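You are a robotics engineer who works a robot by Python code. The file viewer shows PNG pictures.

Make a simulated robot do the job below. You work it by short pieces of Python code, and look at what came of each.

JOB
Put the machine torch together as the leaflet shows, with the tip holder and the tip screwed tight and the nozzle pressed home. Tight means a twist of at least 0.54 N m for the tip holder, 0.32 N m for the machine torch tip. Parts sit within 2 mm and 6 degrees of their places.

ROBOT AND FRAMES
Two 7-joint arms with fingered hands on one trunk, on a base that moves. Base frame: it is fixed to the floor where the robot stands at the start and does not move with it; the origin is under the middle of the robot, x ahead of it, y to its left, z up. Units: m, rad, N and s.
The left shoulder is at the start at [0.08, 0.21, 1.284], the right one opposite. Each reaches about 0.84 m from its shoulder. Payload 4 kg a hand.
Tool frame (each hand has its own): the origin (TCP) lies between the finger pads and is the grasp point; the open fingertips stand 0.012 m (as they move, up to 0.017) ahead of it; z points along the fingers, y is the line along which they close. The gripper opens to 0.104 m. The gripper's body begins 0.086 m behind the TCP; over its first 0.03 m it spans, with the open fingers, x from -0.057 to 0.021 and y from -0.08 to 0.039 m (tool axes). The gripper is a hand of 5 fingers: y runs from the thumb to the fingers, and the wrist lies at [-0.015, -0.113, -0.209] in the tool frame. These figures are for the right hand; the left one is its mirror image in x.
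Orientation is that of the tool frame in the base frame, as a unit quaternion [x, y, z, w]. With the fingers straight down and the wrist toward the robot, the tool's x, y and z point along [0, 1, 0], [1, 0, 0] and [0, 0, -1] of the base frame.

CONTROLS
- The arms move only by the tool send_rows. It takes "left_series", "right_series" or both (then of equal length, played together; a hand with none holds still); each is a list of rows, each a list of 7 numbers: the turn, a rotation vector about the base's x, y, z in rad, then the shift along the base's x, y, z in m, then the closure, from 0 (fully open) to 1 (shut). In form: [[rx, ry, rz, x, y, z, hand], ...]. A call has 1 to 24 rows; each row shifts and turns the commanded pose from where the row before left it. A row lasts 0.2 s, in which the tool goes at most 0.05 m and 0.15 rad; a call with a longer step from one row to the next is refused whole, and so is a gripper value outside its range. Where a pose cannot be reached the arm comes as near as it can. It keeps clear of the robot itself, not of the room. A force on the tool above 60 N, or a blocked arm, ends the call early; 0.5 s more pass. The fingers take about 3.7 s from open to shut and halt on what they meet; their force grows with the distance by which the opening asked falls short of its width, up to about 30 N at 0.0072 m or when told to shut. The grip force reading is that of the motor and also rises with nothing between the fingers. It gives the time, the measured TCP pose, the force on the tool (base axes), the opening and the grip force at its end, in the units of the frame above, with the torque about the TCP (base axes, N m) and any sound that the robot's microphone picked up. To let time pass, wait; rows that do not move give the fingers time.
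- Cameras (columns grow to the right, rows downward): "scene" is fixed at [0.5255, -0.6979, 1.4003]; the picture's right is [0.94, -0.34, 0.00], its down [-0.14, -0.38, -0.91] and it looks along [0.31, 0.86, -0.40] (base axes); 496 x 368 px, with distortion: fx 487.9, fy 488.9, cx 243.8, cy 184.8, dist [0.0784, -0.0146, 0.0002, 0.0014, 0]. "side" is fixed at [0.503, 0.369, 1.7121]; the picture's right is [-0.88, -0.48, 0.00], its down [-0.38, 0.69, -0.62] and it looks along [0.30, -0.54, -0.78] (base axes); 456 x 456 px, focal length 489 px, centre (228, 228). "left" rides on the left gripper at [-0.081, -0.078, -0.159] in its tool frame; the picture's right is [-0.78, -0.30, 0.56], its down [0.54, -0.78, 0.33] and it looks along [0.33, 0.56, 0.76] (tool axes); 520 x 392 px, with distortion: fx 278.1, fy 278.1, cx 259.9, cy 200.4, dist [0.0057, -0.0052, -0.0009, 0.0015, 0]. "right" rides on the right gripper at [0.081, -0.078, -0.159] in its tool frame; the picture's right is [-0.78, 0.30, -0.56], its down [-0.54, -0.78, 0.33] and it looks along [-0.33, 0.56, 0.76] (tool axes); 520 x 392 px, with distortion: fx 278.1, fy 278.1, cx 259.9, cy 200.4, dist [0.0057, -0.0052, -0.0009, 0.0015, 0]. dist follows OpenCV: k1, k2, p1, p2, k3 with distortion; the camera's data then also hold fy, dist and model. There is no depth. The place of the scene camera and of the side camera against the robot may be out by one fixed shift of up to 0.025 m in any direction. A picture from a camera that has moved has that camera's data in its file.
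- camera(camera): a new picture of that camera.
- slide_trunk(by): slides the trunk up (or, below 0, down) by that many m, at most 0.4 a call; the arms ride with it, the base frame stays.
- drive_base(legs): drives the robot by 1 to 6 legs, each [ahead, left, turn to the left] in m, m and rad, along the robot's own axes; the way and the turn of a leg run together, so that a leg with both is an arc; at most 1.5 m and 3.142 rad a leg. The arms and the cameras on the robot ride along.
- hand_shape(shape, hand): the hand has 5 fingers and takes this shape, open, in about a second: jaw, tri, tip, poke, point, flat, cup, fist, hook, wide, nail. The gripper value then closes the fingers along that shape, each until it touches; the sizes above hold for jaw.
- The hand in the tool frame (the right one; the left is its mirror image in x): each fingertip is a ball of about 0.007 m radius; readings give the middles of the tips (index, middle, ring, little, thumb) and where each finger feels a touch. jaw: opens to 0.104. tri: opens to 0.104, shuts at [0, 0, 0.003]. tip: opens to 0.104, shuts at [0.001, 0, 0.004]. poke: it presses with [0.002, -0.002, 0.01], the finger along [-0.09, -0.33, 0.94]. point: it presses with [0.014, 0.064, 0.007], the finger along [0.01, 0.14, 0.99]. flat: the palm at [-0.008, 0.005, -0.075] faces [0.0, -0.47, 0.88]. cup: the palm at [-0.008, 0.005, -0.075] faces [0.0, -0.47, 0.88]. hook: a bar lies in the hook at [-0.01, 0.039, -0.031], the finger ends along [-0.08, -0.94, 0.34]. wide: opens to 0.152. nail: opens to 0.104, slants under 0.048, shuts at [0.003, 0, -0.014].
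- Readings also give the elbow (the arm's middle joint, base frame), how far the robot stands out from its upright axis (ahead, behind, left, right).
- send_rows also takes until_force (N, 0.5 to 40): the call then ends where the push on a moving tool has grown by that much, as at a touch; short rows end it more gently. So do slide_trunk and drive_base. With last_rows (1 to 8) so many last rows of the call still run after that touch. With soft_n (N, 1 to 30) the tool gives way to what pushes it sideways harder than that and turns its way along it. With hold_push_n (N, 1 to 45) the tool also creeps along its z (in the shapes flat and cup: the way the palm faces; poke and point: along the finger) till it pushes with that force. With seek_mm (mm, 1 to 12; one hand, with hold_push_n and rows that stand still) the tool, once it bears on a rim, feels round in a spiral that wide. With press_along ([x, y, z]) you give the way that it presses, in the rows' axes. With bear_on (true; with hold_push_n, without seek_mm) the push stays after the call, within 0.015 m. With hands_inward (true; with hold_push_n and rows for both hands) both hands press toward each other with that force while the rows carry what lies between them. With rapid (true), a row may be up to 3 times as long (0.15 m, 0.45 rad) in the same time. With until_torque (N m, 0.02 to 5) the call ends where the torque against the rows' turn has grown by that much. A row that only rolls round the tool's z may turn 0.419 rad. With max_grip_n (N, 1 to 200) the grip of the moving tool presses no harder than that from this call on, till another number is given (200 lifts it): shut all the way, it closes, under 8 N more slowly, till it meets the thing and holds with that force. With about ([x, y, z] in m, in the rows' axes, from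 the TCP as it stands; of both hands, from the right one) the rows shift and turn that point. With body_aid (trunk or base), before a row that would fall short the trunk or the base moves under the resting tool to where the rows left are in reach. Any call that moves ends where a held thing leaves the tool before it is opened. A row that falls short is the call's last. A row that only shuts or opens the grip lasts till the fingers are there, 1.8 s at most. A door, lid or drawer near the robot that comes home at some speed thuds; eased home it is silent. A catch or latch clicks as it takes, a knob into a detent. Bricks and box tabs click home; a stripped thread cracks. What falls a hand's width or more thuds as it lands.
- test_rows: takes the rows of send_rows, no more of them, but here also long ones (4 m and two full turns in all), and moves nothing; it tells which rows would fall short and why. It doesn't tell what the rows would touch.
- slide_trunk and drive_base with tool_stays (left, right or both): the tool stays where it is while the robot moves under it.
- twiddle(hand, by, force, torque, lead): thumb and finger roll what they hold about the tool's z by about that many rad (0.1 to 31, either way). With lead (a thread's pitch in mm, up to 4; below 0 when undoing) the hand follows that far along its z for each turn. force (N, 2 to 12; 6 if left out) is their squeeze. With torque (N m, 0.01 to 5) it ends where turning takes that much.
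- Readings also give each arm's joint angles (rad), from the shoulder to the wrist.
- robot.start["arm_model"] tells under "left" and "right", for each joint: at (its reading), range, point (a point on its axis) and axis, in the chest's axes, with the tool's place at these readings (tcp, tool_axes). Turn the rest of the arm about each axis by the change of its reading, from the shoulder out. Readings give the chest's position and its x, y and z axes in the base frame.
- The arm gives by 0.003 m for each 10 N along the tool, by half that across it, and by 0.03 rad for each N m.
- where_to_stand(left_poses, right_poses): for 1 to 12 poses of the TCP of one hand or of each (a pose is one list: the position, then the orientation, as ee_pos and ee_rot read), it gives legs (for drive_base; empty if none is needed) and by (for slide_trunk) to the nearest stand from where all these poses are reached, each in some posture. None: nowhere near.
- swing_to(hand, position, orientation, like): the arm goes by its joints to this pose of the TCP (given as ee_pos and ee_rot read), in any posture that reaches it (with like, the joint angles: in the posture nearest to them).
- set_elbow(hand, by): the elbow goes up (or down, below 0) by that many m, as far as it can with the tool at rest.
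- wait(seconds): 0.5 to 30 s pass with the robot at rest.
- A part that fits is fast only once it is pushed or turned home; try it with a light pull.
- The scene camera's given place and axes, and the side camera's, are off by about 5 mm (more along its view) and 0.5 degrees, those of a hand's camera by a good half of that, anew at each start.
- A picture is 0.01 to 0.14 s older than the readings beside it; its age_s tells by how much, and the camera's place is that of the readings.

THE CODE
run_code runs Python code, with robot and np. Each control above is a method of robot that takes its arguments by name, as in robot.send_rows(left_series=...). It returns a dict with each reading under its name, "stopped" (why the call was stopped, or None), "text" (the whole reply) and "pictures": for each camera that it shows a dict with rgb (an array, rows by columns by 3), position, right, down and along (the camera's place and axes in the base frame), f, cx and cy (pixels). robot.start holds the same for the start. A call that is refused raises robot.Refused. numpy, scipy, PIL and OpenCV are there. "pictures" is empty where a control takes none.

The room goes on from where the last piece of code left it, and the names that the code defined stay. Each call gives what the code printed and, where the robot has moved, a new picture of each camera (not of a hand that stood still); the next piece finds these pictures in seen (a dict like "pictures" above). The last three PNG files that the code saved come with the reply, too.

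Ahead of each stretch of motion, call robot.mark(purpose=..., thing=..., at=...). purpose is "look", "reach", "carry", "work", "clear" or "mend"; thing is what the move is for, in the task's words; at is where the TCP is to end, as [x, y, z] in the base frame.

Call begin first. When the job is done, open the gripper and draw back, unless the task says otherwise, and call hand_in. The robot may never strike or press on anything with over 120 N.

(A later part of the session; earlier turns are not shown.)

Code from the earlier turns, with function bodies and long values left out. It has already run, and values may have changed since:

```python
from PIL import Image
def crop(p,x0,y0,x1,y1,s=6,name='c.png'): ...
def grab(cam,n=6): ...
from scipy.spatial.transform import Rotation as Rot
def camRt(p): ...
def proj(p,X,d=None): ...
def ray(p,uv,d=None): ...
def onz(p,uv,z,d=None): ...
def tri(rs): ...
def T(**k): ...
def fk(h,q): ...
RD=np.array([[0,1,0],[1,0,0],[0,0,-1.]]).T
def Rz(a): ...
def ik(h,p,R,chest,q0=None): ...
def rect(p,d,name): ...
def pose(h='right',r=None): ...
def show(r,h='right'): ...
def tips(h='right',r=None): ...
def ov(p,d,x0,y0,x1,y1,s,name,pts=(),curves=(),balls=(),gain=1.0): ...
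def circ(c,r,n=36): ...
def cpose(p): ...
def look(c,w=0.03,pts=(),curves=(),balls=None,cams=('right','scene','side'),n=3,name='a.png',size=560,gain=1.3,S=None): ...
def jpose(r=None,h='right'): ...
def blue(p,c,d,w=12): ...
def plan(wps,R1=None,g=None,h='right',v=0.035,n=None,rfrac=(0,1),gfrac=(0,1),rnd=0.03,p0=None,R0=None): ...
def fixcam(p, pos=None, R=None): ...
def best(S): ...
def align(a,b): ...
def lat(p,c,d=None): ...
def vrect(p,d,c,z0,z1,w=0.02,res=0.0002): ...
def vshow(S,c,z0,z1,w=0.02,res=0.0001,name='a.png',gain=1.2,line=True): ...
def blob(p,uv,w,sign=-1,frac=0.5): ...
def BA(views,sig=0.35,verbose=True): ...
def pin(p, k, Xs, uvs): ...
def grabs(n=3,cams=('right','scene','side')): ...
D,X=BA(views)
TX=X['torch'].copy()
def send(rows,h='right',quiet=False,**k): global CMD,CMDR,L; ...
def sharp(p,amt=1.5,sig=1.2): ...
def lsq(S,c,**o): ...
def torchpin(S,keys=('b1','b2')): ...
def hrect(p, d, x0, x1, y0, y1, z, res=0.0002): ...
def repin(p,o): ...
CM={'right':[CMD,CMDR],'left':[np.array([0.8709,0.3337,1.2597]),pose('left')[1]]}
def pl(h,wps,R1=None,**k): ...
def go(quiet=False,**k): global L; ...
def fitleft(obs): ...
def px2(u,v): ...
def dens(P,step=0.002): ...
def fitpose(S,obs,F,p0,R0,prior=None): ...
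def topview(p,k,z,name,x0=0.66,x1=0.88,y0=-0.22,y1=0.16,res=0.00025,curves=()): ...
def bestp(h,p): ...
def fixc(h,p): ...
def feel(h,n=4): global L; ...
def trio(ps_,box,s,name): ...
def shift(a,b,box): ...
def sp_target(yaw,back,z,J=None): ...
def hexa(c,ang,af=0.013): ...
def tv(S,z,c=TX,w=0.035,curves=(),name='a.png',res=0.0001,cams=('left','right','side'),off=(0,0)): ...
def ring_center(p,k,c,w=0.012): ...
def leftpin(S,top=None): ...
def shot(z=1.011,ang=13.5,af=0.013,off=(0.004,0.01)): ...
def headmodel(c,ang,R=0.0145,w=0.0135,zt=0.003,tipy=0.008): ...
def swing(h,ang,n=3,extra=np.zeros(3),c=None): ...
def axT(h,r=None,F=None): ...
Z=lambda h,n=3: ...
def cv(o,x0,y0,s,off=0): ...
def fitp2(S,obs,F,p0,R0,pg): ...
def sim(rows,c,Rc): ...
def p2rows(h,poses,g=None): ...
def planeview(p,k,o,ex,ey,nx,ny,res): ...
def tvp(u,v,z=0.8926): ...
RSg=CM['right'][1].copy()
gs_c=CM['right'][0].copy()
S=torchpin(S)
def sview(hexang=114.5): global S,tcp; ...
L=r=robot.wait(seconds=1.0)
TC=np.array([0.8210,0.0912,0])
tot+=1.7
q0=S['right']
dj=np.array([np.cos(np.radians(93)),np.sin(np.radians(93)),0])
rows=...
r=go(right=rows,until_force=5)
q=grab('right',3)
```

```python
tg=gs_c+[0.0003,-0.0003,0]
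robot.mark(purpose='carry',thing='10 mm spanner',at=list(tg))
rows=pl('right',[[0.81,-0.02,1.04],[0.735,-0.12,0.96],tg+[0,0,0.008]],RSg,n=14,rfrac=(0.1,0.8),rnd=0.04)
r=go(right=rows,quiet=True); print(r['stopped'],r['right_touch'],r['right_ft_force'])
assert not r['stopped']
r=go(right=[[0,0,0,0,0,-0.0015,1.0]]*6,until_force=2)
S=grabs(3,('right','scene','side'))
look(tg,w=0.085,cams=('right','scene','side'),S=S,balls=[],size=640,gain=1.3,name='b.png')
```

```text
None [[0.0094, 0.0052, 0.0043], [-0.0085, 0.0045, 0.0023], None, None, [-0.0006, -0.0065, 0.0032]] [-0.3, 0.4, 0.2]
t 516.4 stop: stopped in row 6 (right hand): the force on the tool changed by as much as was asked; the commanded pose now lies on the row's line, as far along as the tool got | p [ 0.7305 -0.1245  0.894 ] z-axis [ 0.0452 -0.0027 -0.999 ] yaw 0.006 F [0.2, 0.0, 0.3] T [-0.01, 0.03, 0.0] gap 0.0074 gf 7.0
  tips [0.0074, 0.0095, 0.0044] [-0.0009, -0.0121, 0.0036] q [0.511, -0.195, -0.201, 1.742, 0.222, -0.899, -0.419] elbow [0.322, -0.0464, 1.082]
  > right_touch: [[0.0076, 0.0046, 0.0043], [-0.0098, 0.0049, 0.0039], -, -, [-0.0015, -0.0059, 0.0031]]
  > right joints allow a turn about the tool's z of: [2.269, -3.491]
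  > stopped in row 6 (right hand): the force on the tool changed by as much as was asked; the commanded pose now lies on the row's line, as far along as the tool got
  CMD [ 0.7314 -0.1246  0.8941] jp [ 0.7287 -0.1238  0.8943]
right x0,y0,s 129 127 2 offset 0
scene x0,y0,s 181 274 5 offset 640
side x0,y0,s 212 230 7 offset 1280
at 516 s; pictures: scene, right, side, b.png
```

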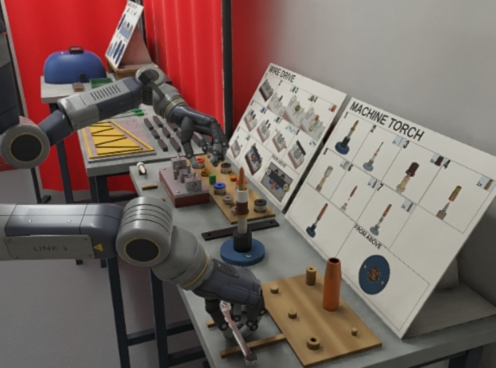

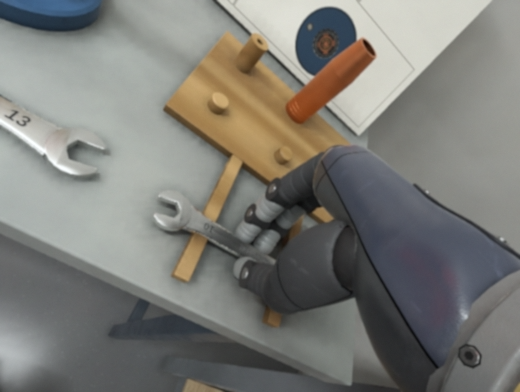

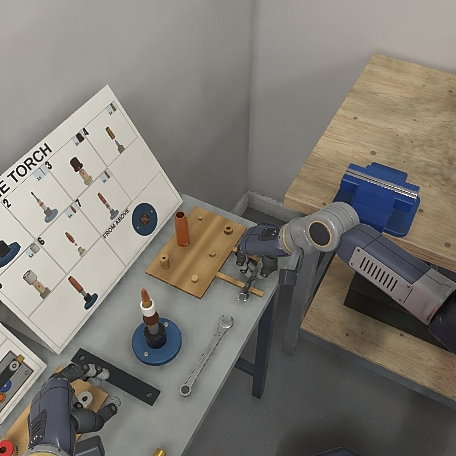

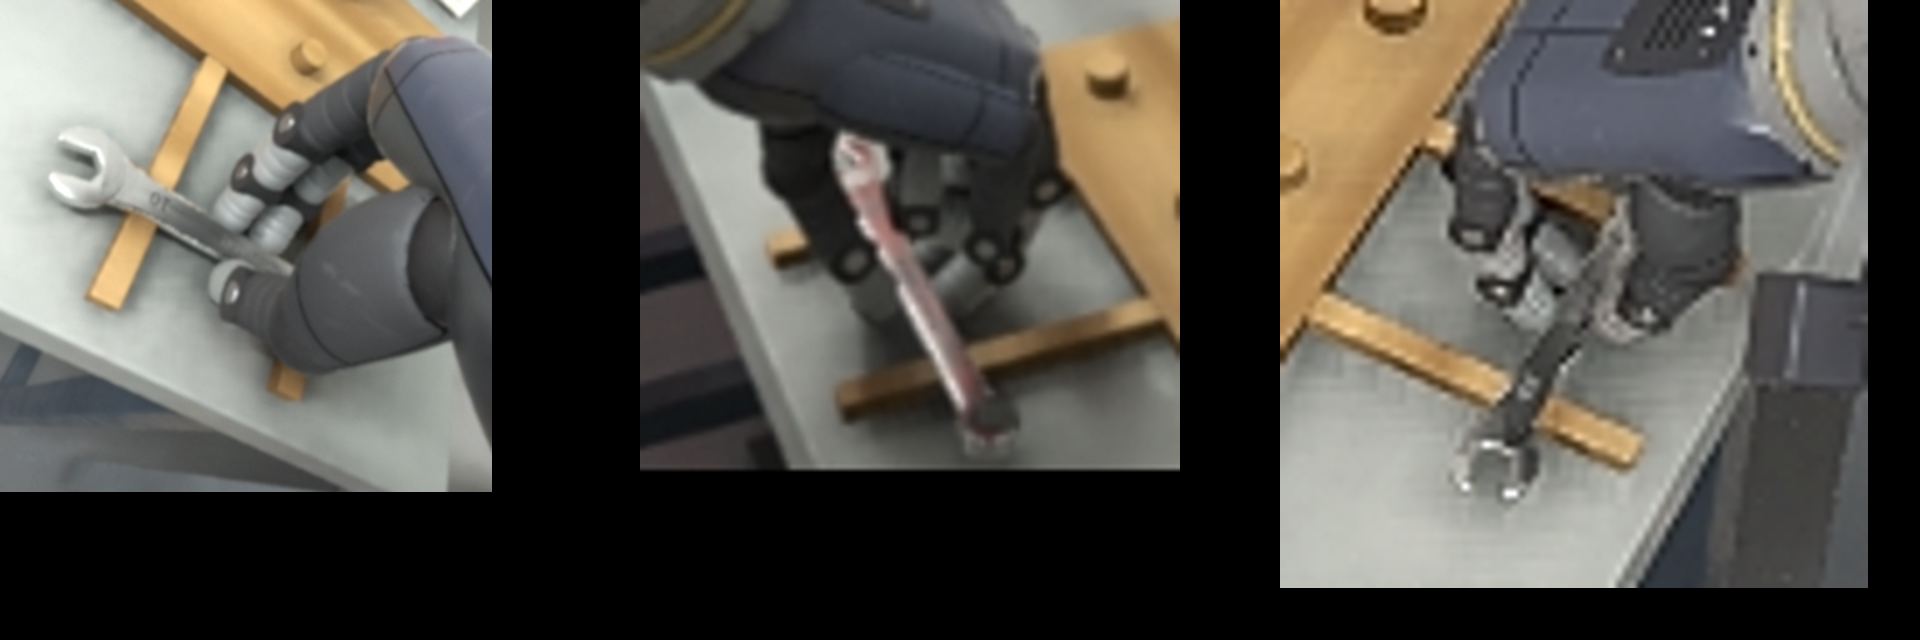

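```python
robot.mark(purpose='clear',thing='10 mm spanner',at=[0.7314,-0.1246,0.93])
r=go(right=[[0,0,0,0,0,0,0.76]],quiet=True,max_grip_n=200); print(r['right_finger_gap'],r.get('right_touch'))
gn=np.array([0.8975+0.0014,-0.1231+0.0004,0.9473])
robot.mark(purpose='reach',thing='nozzle',at=list(gn))
rows=pl('right',[[0.7314,-0.1246,0.96],[0.80,-0.124,1.02],[gn[0],gn[1],1.028],[gn[0],gn[1],0.998]],Rz(0.3)@RD,g=0.52,n=14,rfrac=(0.15,0.85),rnd=0.025)
print(robot.test_rows(right_series=rows+[[0,0,0,0,0,-0.051,0.6],[0,0,0,0,0,0.1,0.6],[0,0,0,-0.078,0.213,0.105,0.6],[0,0,0,0,0,-0.11,0.6]])['text'])
r=go(right=rows+[[0,0,0,0,0,0,0.52]])
S=grabs(3,('left','right','scene','side')); S['right']=fixc('right',S['right'])
p,R=pose('right'); p=S['right']['tcp']; ft=np.array(L['right_fingertips'])
look(X['noz']+[0,0,0.0],w=0.045,cams=('right','scene','side'),S=S,balls=[(p+R@f,0.007) for f in ft],pts=[X['noz'],X['noz']*[1,1,0]+[0,0,0.888]],curves=[circ(X['noz'],0.0098)],size=660)
```

```text
0.027 None
every row is in reach
right fingertips at the last pose, as now bent (base frame): [[0.836, 0.103, 1.037], [0.841, 0.087, 1.038], [0.821, 0.064, 1.097], [0.823, 0.052, 1.104], [0.8, 0.084, 1.038]]
t 521.0 stop: None | p [ 0.8989 -0.1242  0.9981] z-axis [ 0.  0. -1.] yaw 0.297 F [-0.3, 0.2, 0.5] T [-0.03, 0.0, 0.01] gap 0.05 gf 0.1
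  tips [0.009, 0.0324, 0.0044] [0.0004, -0.0331, 0.0023] q [0.379, 0.522, -0.239, 1.349, 0.393, -1.265, -0.44] elbow [0.5096, -0.1359, 1.1059]
  > right joints allow a turn about the tool's z of: [2.618, -1.571]
  CMD [ 0.8989 -0.1227  0.998 ] jp [ 0.8957 -0.1234  0.9992]
right read [ 0.8989 -0.1242  0.9981] cam [ 0.8975 -0.1237  0.9963] joints [ 0.8984 -0.1244  0.9974]
right x0,y0,s 176 194 5 offset 0
scene x0,y0,s 305 232 11 offset 660
side x0,y0,s 157 191 14 offset 1320
at 521 s; pictures: scene, right, side, a.png
```

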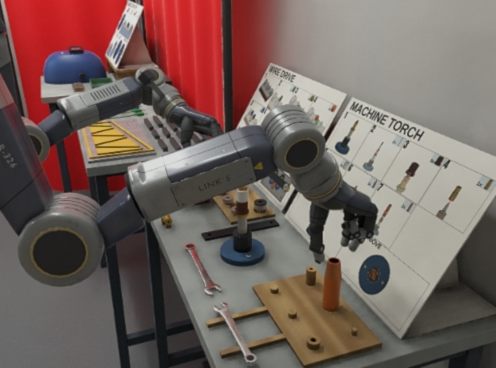

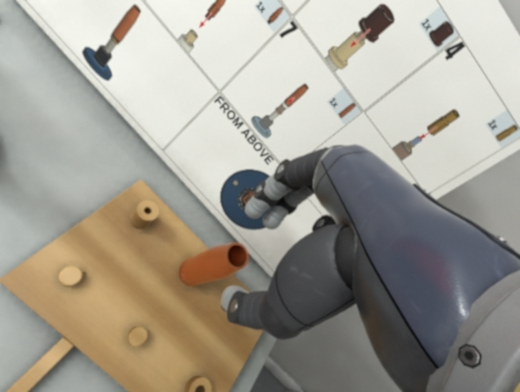

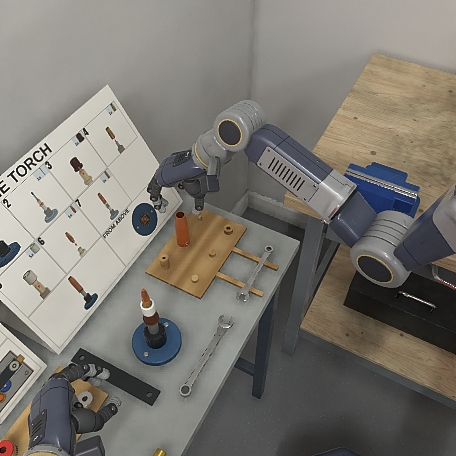

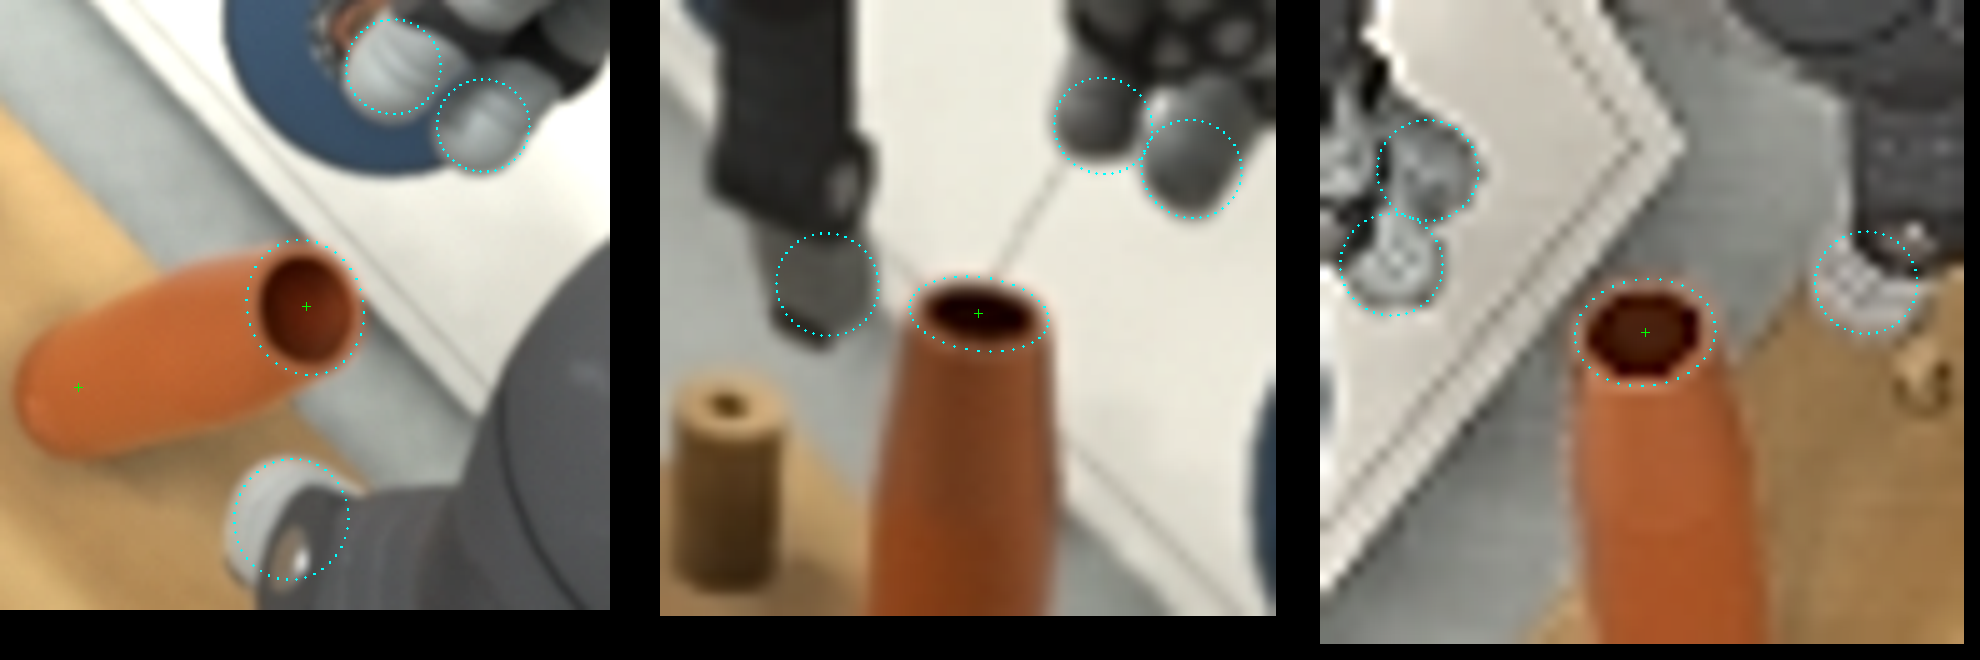

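```python
gn=np.array([0.8991,-0.1216,0.9468])
r=go(right=pl('right',[gn],None,g=0.64,n=7),quiet=True); print(r['stopped'],r['right_ft_force'],r.get('right_touch'),r['right_ee_pos'])
assert not r['stopped'] and not r.get('right_touch')
r=go(right=[[0,0,0,0,0,0,1.0]],max_grip_n=6,quiet=True); print(r['right_touch'],r['right_finger_force'])
r=go(right=[[0,0,0,0,0,0,1.0]],max_grip_n=12)
S=grabs(3,('left','right','scene','side')); S['right']=fixc('right',S['right']); SN=S
vshow({k:sharp(S[k],1) for k in S},X['noz'],0.88,0.99,w=0.03,res=0.00013,name='c.png',gain=1.2)
```

```text
None [-0.4, -0.1, 0.6] None [0.9002, -0.1215, 0.9452]
[[0.0047, 0.0111, 0.0046], [-0.007, 0.0118, 0.0043], None, None, [-0.0006, -0.0139, 0.0034]] 3.7
t 525.0 stop: None | p [ 0.9002 -0.1214  0.9455] z-axis [ 0.  0. -1.] yaw 0.297 F [0.0, -0.3, -0.7] T [0.01, -0.01, 0.0] gap 0.0177 gf 8.4
  tips [0.009, 0.0149, 0.0039] [0.0012, -0.0193, 0.0027] q [0.368, 0.473, -0.239, 1.239, 0.4, -1.115, -0.492] elbow [0.5003, -0.1307, 1.1013]
  > left_mean force: [-0.04, 0.2, 0.35]
  > right_mean force: [-0.23, -0.17, 0.17]
  > right_touch: [[0.0057, 0.0107, 0.0049], [-0.0078, 0.012, 0.0036], -, -, [-0.001, -0.0131, 0.003]]
  > right joints allow a turn about the tool's z of: [2.443, -1.396]
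  CMD [ 0.8991 -0.1216  0.9468] jp [ 0.8963 -0.1202  0.9479]
right read [ 0.9002 -0.1214  0.9455] cam [ 0.8986 -0.1213  0.9464] joints [ 0.899  -0.1212  0.9461]
left lateral [-0.9166 -0.3999] centre px 231
right lateral [-0.4957 -0.8685] centre px 693
scene lateral [ 0.8469 -0.5317] centre px 1155
side lateral [-0.792  -0.6105] centre px 1617
at 525 s; pictures: scene, right, side, c.png
```

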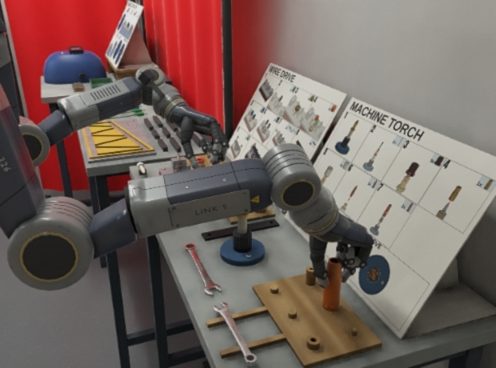

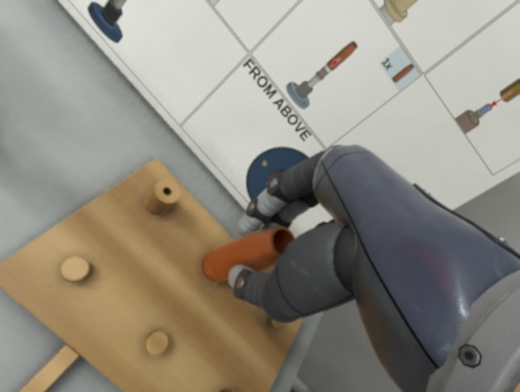

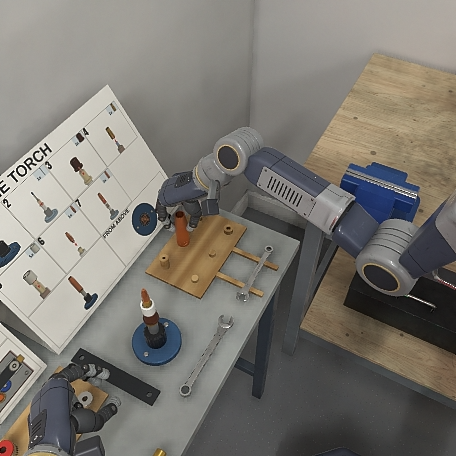

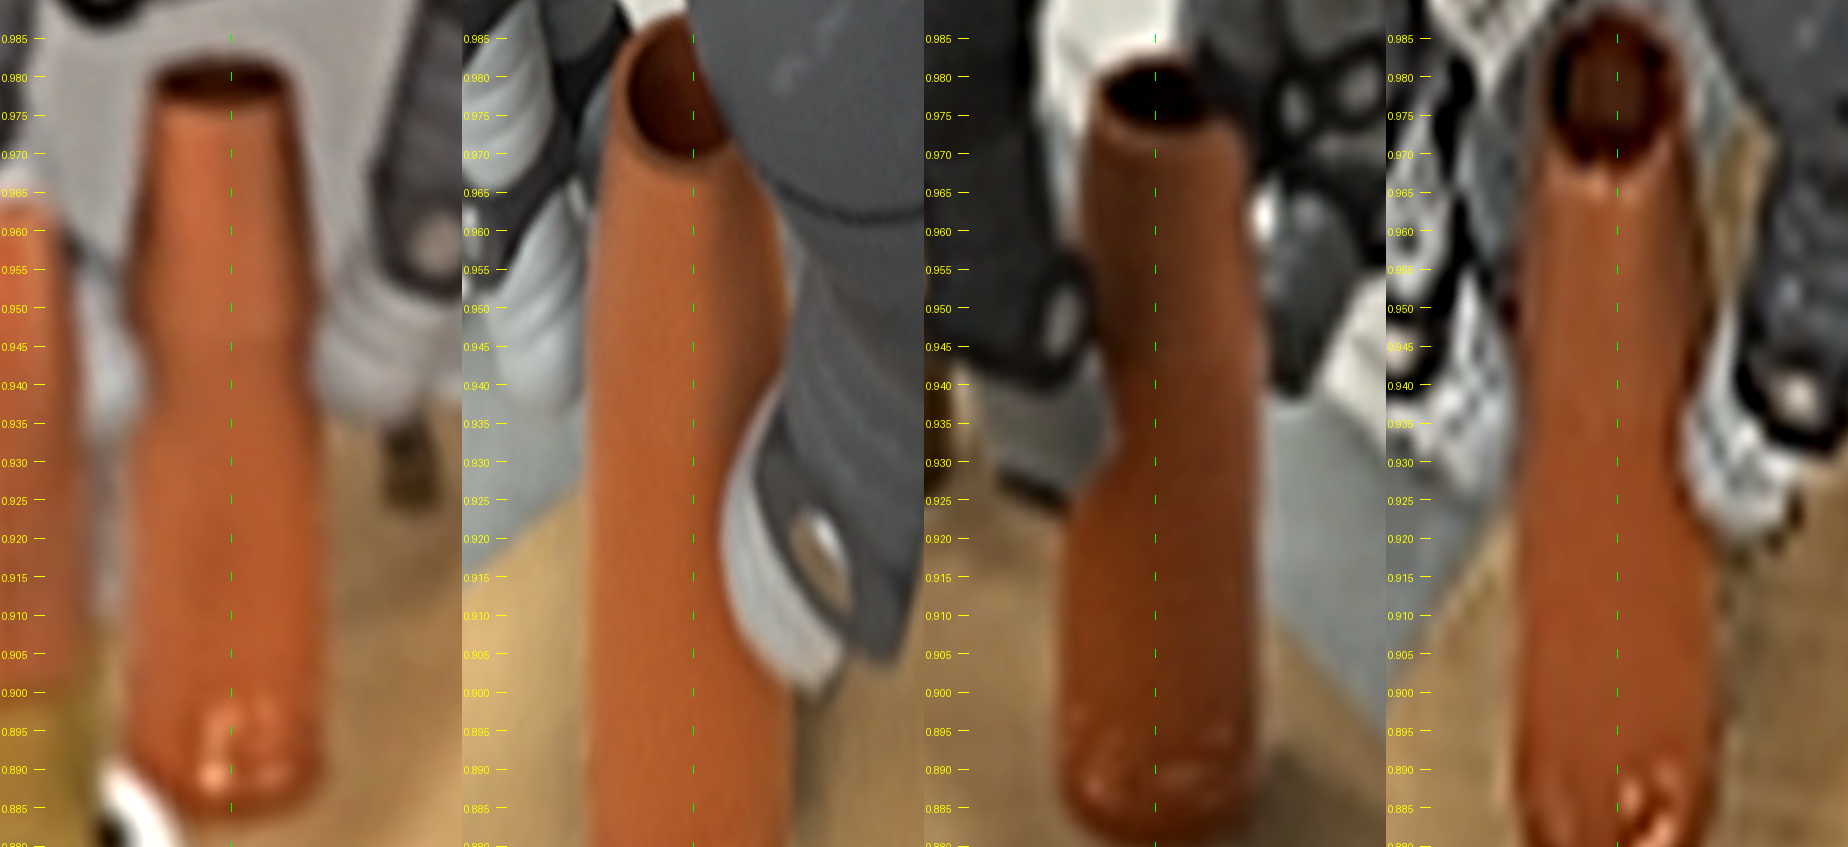

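```python
hv=np.array([0.8207,0.0917,1.129])
robot.mark(purpose='carry',thing='nozzle',at=[hv[0],hv[1],1.04])
r=go(right=[[0,0,0,0,0,z,1.0] for z in (0.001,0.003,0.005,0.006)],quiet=True,until_force=6); print(r['stopped'],r['right_ft_force'],r['right_touch'],r['right_finger_force'])
assert not r['stopped'] and all(r['right_touch'][i] for i in (0,1,4))
rows=pl('right',[[gn[0],gn[1],1.04],[0.86,-0.02,1.145],[hv[0],hv[1],1.152],hv],None,n=17,rnd=0.03)
r=go(right=rows+Z('right',1))
S=grabs(5,('left','right','scene','side')); S['right']=fixc('right',S['right']); S=torchpin(S)
vshow({k:sharp(S[k],1) for k in S},TX,0.965,1.17,w=0.03,res=0.00016,name='c.png',gain=1.2)
```

```text
None [-0.2, 0.4, -0.5] [[0.0051, 0.0107, 0.0045], [-0.0083, 0.0123, 0.0041], None, None, [-0.0005, -0.0122, 0.0029]] 12.0
t 530.1 stop: None | p [0.8194 0.0914 1.1272] z-axis [ 0.  0. -1.] yaw 0.297 F [0.7, -0.2, -0.8] T [0.04, 0.0, 0.01] gap 0.018 gf 12.5
  tips [0.0089, 0.0141, 0.0033] [0.0003, -0.0194, 0.0031] q [-0.035, 0.621, -0.438, 1.777, 0.14, -1.698, 0.246] elbow [0.5498, -0.0815, 1.1155]
  > right_touch: [[0.0052, 0.0118, 0.0037], [-0.007, 0.0122, 0.004], -, -, [-0.0014, -0.0143, 0.0032]]
  > right joints allow a turn about the tool's z of: [2.967, -3.316]
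  CMD [0.8207 0.0917 1.129 ] jp [0.8168 0.0925 1.1287]
right read [0.8194 0.0914 1.1272] cam [0.8189 0.0923 1.1268] joints [0.8195 0.0915 1.1269]
pin shift [ 0.001 -0.001  0.   ]
left lateral [-0.8925 -0.4511] centre px 187
right lateral [-0.4788 -0.8779] centre px 562
scene lateral [ 0.9411 -0.3382] centre px 937
side lateral [-0.6788 -0.7343] centre px 1312
at 530 s; pictures: scene, right, side, c.png
```

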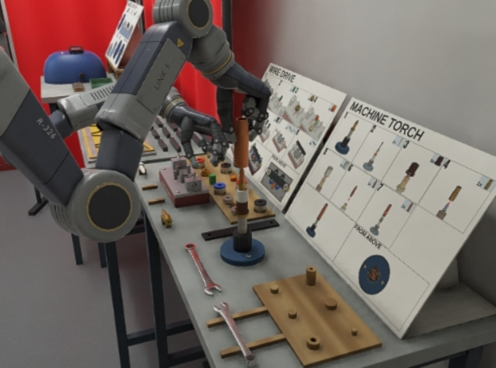

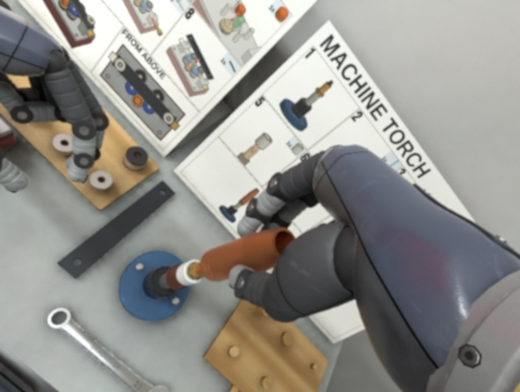

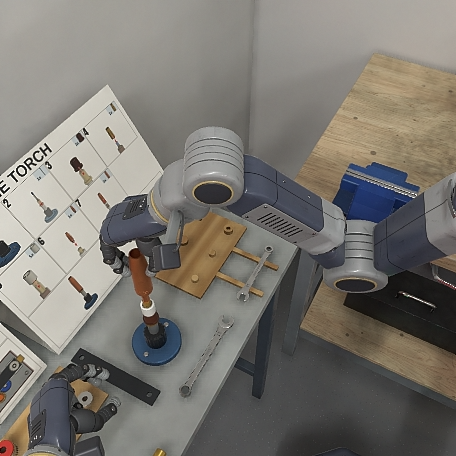

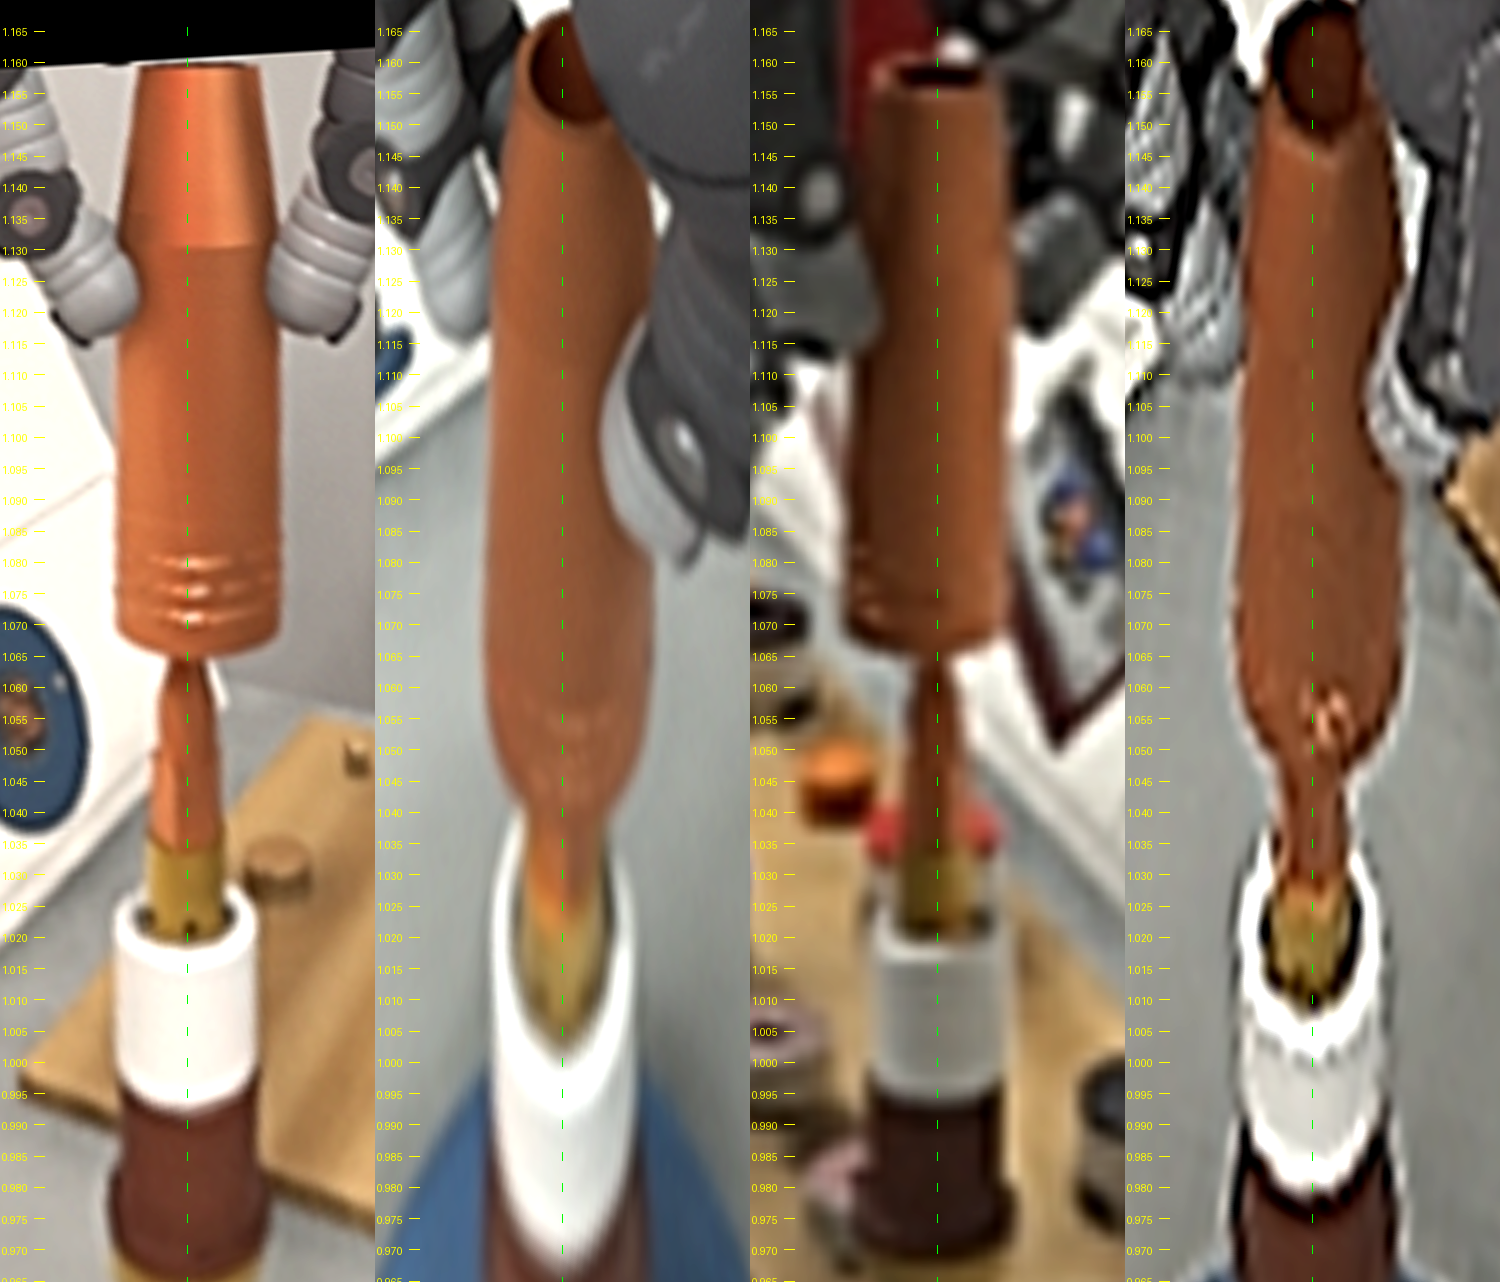

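```python
Spre=S
eb=lsq(S,TX,left=1.7,right=1.2,scene=-1.9,side=1.3); et=lsq(S,TX,left=1.9,right=2.2,scene=0.0,side=1.8)
t=(et-eb)/0.089*0.8; w=np.array([t[1],-t[0],0]); sh=-eb-np.cross(w,[0,0,-0.058]); print(w,sh)
c0,R0=CM['right']
r=go(right=pl('right',[c0+sh+[0,0,-0.015],c0+sh+[0,0,-0.043]],Rot.from_rotvec(w).as_matrix()@R0,n=7,rfrac=(0,0.4),rnd=0.005)+Z('right',1))
S=grabs(5,('left','right','scene','side')); S['right']=fixc('right',S['right']); S=torchpin(S)
vshow({k:sharp(S[k],1) for k in S},TX,0.965,1.125,w=0.024,res=0.00012,name='c.png',gain=1.1)
```

```text
offset mm [-1.9659 -0.0985] res [ 0.0989 -0.1723  0.0832  0.1068]
offset mm [-0.8198 -2.0198] res [-0.2572 -0.0342 -0.0884  0.2396]
[-0.0173 -0.0103  0.    ] [ 0.0014  0.0011 -0.    ]
t 531.9 stop: None | p [0.8201 0.0922 1.0831] z-axis [ 0.0085 -0.0188 -0.9998] yaw 0.294 F [-0.3, -0.4, -0.6] T [0.0, 0.0, 0.0] gap 0.018 gf 12.4
  tips [0.0089, 0.0141, 0.0033] [0.0003, -0.0194, 0.0031] q [-0.023, 0.517, -0.468, 1.744, 0.08, -1.573, 0.232] elbow [0.5251, -0.0866, 1.107]
  > right_touch: [[0.0051, 0.0107, 0.0039], [-0.0072, 0.0116, 0.0033], -, -, [-0.0012, -0.014, 0.0025]]
  > right joints allow a turn about the tool's z of: [2.967, -3.316]
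  CMD [0.8221 0.0928 1.086 ] jp [0.8178 0.0915 1.0857]
right read [0.8201 0.0922 1.0831] cam [0.8195 0.0926 1.0851] joints [0.8205 0.0905 1.0839]
pin shift [ 0.0007 -0.0005 -0.0004]
left lateral [-0.8932 -0.4497] centre px 200
right lateral [-0.5018 -0.865 ] centre px 600
scene lateral [ 0.9411 -0.3382] centre px 1000
side lateral [-0.6788 -0.7343] centre px 1400
at 532 s; pictures: scene, right, side, c.png
```

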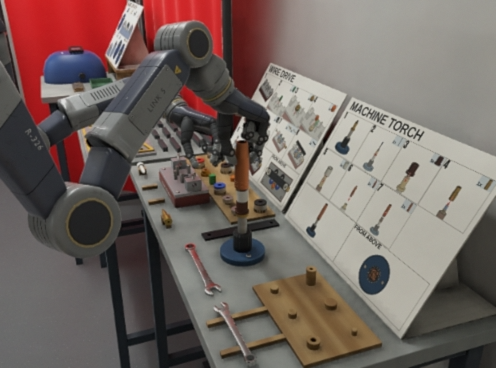

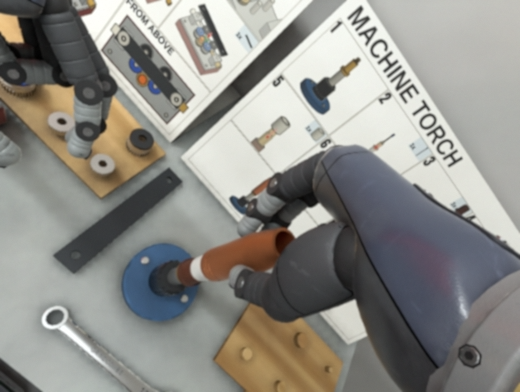

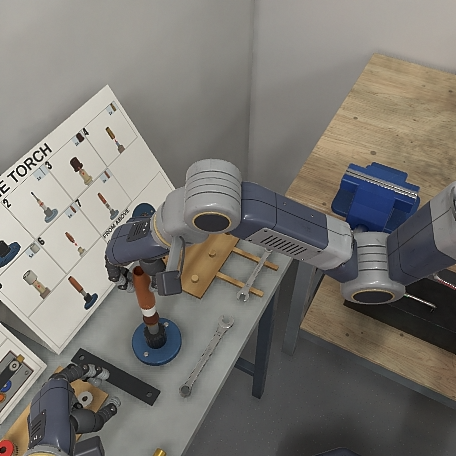

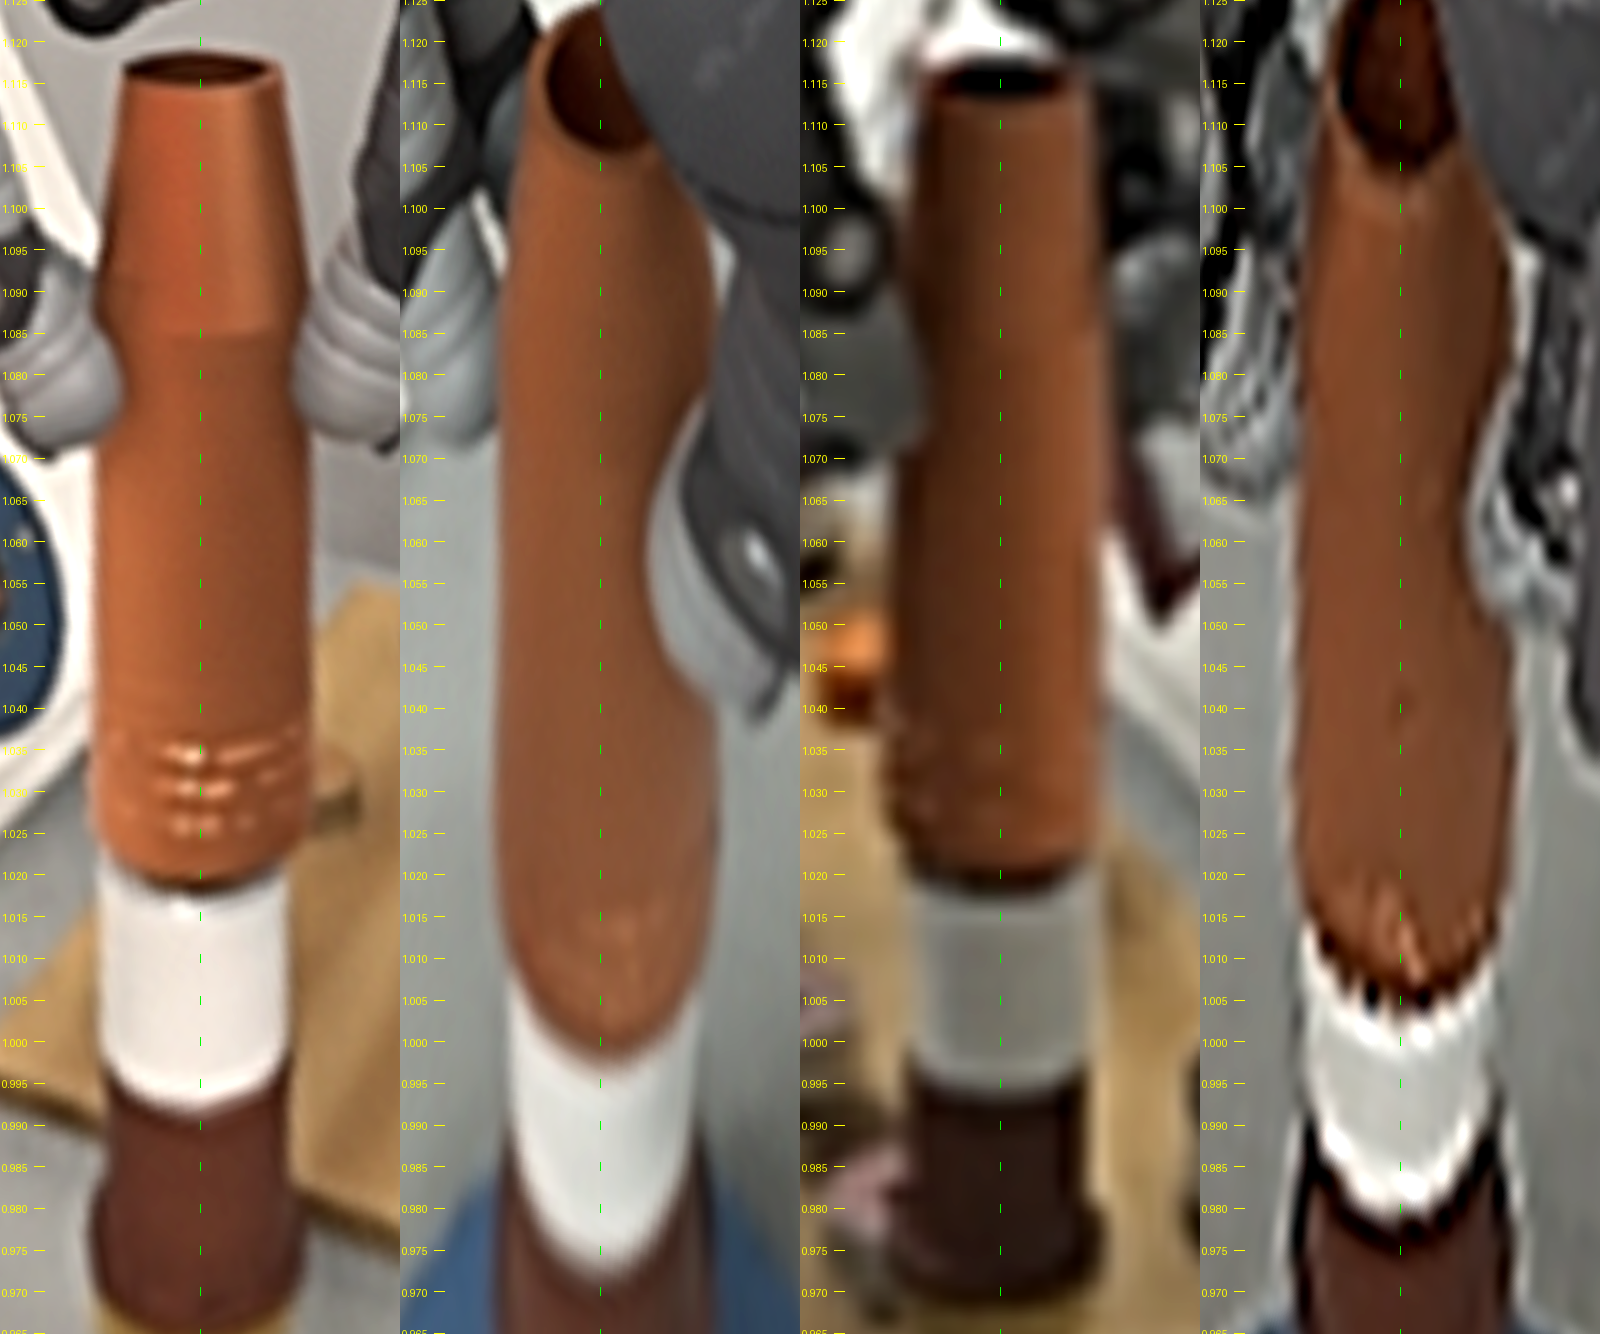

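```python
e=lsq(S,TX,left=0.85,right=0.55,scene=-0.95,side=0.7)
rows=[[0,0,0,-e[0],-e[1],-0.0003,1.0]]+[[0,0,0,0,0,-0.001,1.0]]*4+[[0,0,0,0,0,-0.003,1.0]]*6+[[0,0,0,0,0,-0.002,1.0]]*12
r=go(right=rows,until_force=3.5)
feel('right',1)
def nview():
    global S
    S=grabs(5,('left','right','scene','side')); S['right']=fixc('right',S['right']); S=torchpin(S)
    vshow({k:sharp(S[k],1) for k in S},TX,0.955,1.12,w=0.024,res=0.00012,name='c.png',gain=1.2)
nview()
```

```text
offset mm [-0.9922 -0.0267] res [ 0.0482 -0.0291  0.0253 -0.0069]
t 536.0 stop: stopped in row 18 (right hand): the force on the tool changed by as much as was asked; the commanded pose now lies on the row's line, as far along as the tool got | p [0.8217 0.0935 1.054 ] z-axis [ 0.0057 -0.0192 -0.9998] yaw 0.295 F [1.5, 0.5, -1.0] T [0.0, 0.0, 0.0] gap 0.0189 gf 11.9
  tips [0.0077, 0.0152, 0.0042] [0.0019, -0.0178, 0.0028] q [-0.016, 0.454, -0.475, 1.705, 0.054, -1.475, 0.223] elbow [0.5042, -0.086, 1.0922]
  > right_touch: [[0.0053, 0.0112, 0.0044], [-0.0083, 0.0121, 0.0042], -, -, [-0.001, -0.013, 0.0032]]
  > right joints allow a turn about the tool's z of: [2.967, -3.316]
  > stopped in row 18 (right hand): the force on the tool changed by as much as was asked; the commanded pose now lies on the row's line, as far along as the tool got
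  CMD [0.8231 0.0928 1.0539] jp [0.8199 0.0922 1.056 ]
F,T [ 0.05  0.34 -1.17  0.01  0.02 -0.01] gap 0.0188 gf 12.0
touch [[0.0053, 0.0112, 0.004], [-0.0089, 0.0121, 0.0047], [-0.0012, -0.013, 0.0032]] [1 1 0 0 1]
tips  [[0.0077, 0.0152, 0.0042], [-0.0089, 0.0158, 0.0042], [0.0019, -0.0178, 0.0028]]
right read [0.8214 0.0935 1.0542] cam [0.8212 0.0937 1.0541] joints [0.8223 0.0915 1.0542]
pin shift [-0.0001 -0.0009 -0.0005]
left lateral [-0.893 -0.45 ] centre px 200
right lateral [-0.5081 -0.8613] centre px 600
scene lateral [ 0.9411 -0.3382] centre px 1000
side lateral [-0.6788 -0.7343] centre px 1400
at 537 s; pictures: scene, right, side, c.png
```

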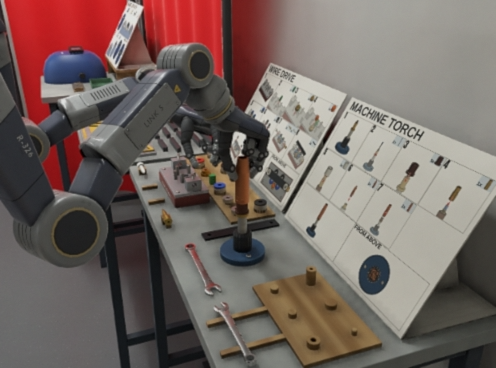

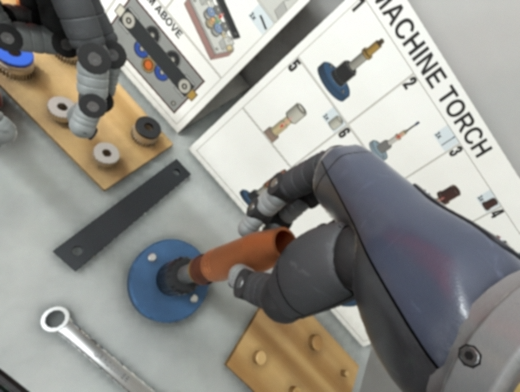

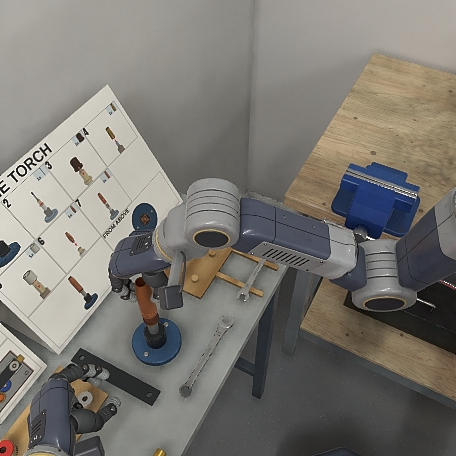

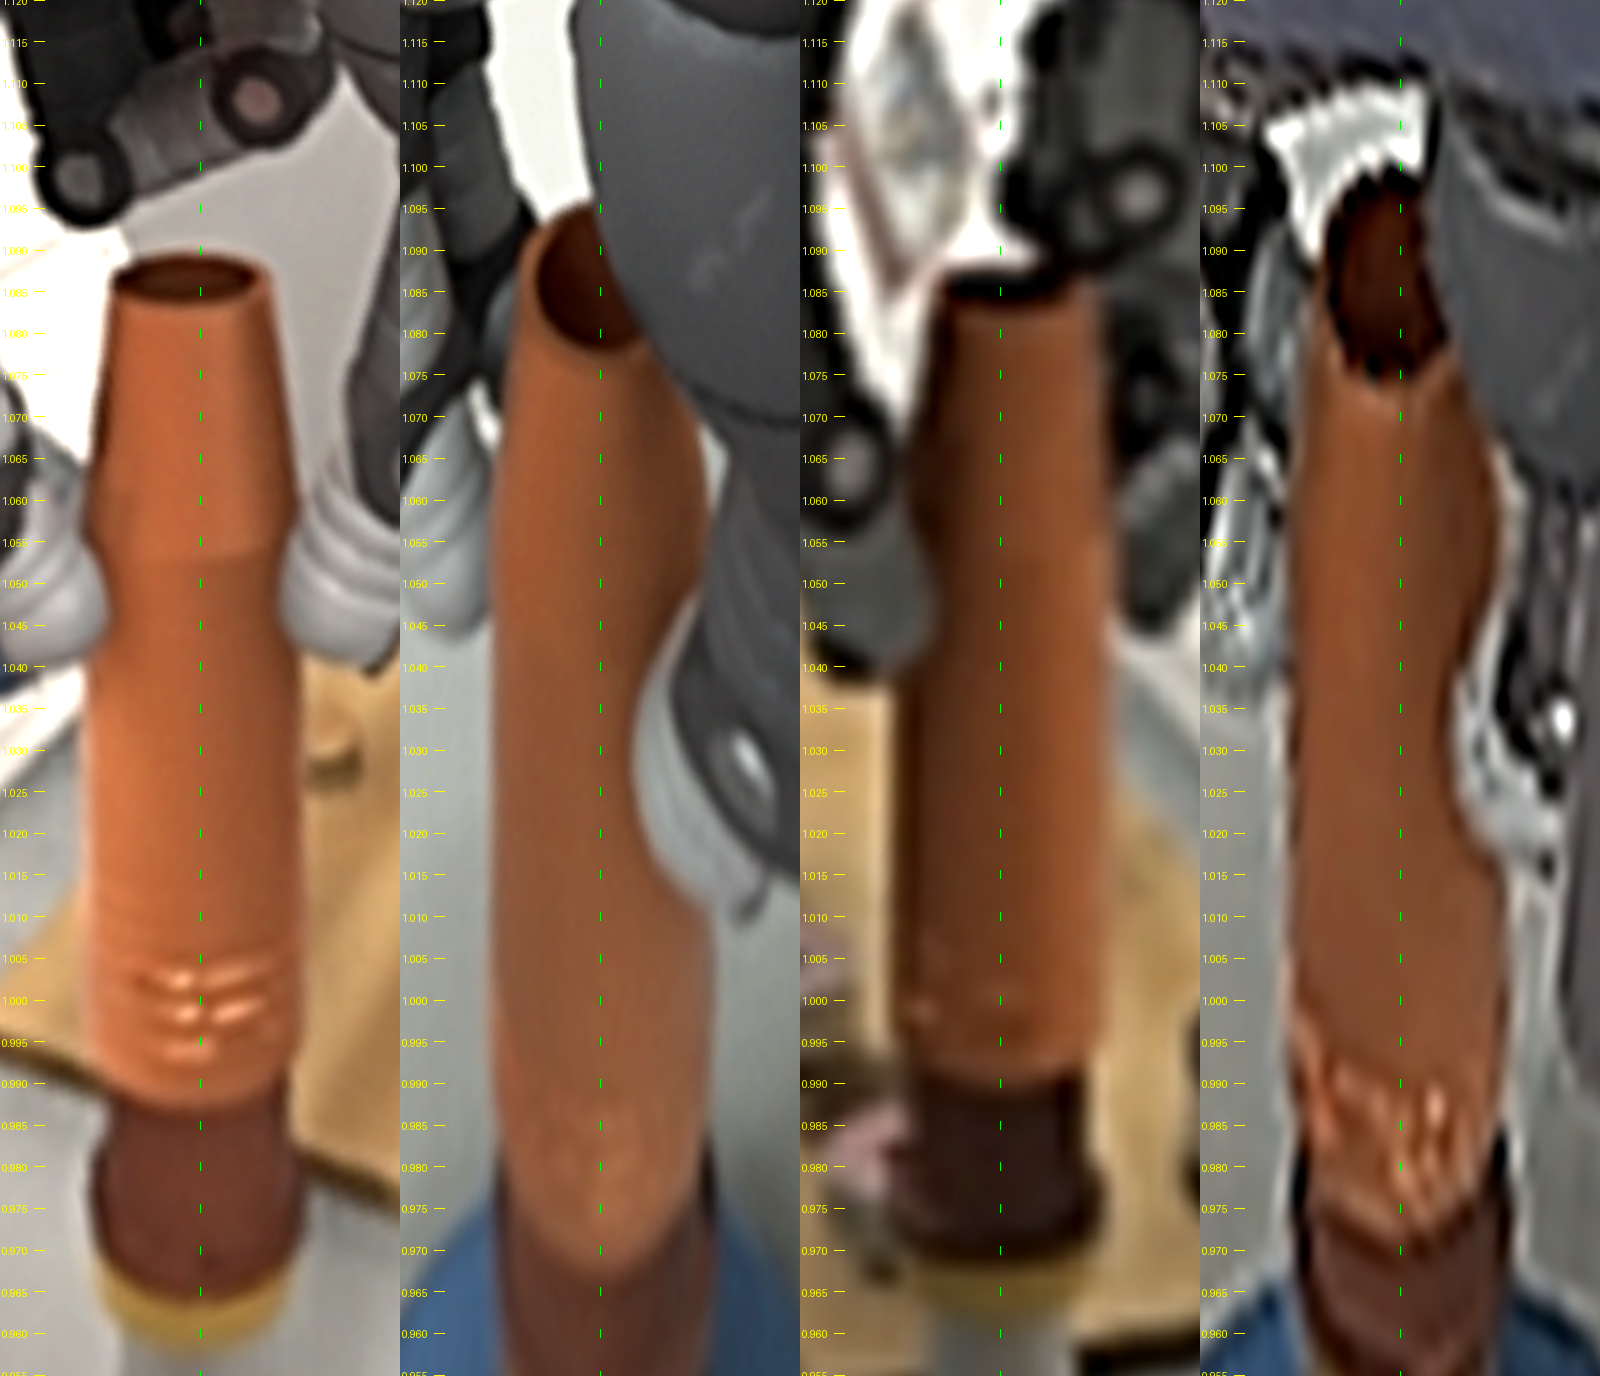

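```python
robot.mark(purpose='work',thing='nozzle',at=[0.8222,0.0928,1.039])
r=go(right=[[0,0,0,-0.0004,0,0,1.0]]+Z('right',1),max_grip_n=22,quiet=True); print(r['right_finger_force'],r['right_touch'],r['right_ft_force'])
def extra(r): return [l for l in r['text'].split('\n') if l.split(':')[0] not in robot.start and 'joints allow' not in l and 'left_mean' not in l]
r=go(right=[[0,0,0,0,0,-0.001,1.0]]*8+Z('right',2),until_force=18); print(extra(r))
nview()
```

```text
22.4 [[0.0061, 0.0107, 0.0028], [-0.0065, 0.0126, 0.004], None, None, [-0.0009, -0.0131, 0.003]] [-0.2, 0.4, -0.6]
t 539.4 stop: None | p [0.8228 0.0921 1.0491] z-axis [ 0.0073 -0.0204 -0.9998] yaw 0.298 F [-1.5, -0.2, 2.5] T [0.03, 0.07, 0.05] gap 0.0178 gf 22.0
  tips [0.0095, 0.0132, 0.003] [-0.0008, -0.0168, 0.0032] q [-0.012, 0.442, -0.476, 1.696, 0.052, -1.456, 0.218] elbow [0.5037, -0.0882, 1.0962]
  > left_mean force: [0.11, -0.14, -0.13]
  > right_mean force: [-0.42, -0.3, 2.12]
  > right_touch: [[0.0065, 0.0101, 0.0023], [-0.0075, 0.0121, 0.004], -, -, [-0.0019, -0.0131, 0.0033]]
  > right joints allow a turn about the tool's z of: [2.967, -3.316]
  CMD [0.8227 0.0928 1.0459] jp [0.8195 0.0925 1.0512]
['right_mean force: [-0.42, -0.3, 2.12]', 'right_touch: [[0.0065, 0.0101, 0.0023], [-0.0075, 0.0121, 0.004], -, -, [-0.0019, -0.0131, 0.0033]]']
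right read [0.8228 0.0921 1.0491] cam [0.8216 0.0926 1.0491] joints [0.8222 0.0915 1.0494]
pin shift [-0.0002 -0.0006 -0.0004]
left lateral [-0.8928 -0.4504] centre px 200
right lateral [-0.5063 -0.8623] centre px 600
scene lateral [ 0.9411 -0.3382] centre px 1000
side lateral [-0.6788 -0.7343] centre px 1400
at 539 s; pictures: scene, right, side, c.png
```

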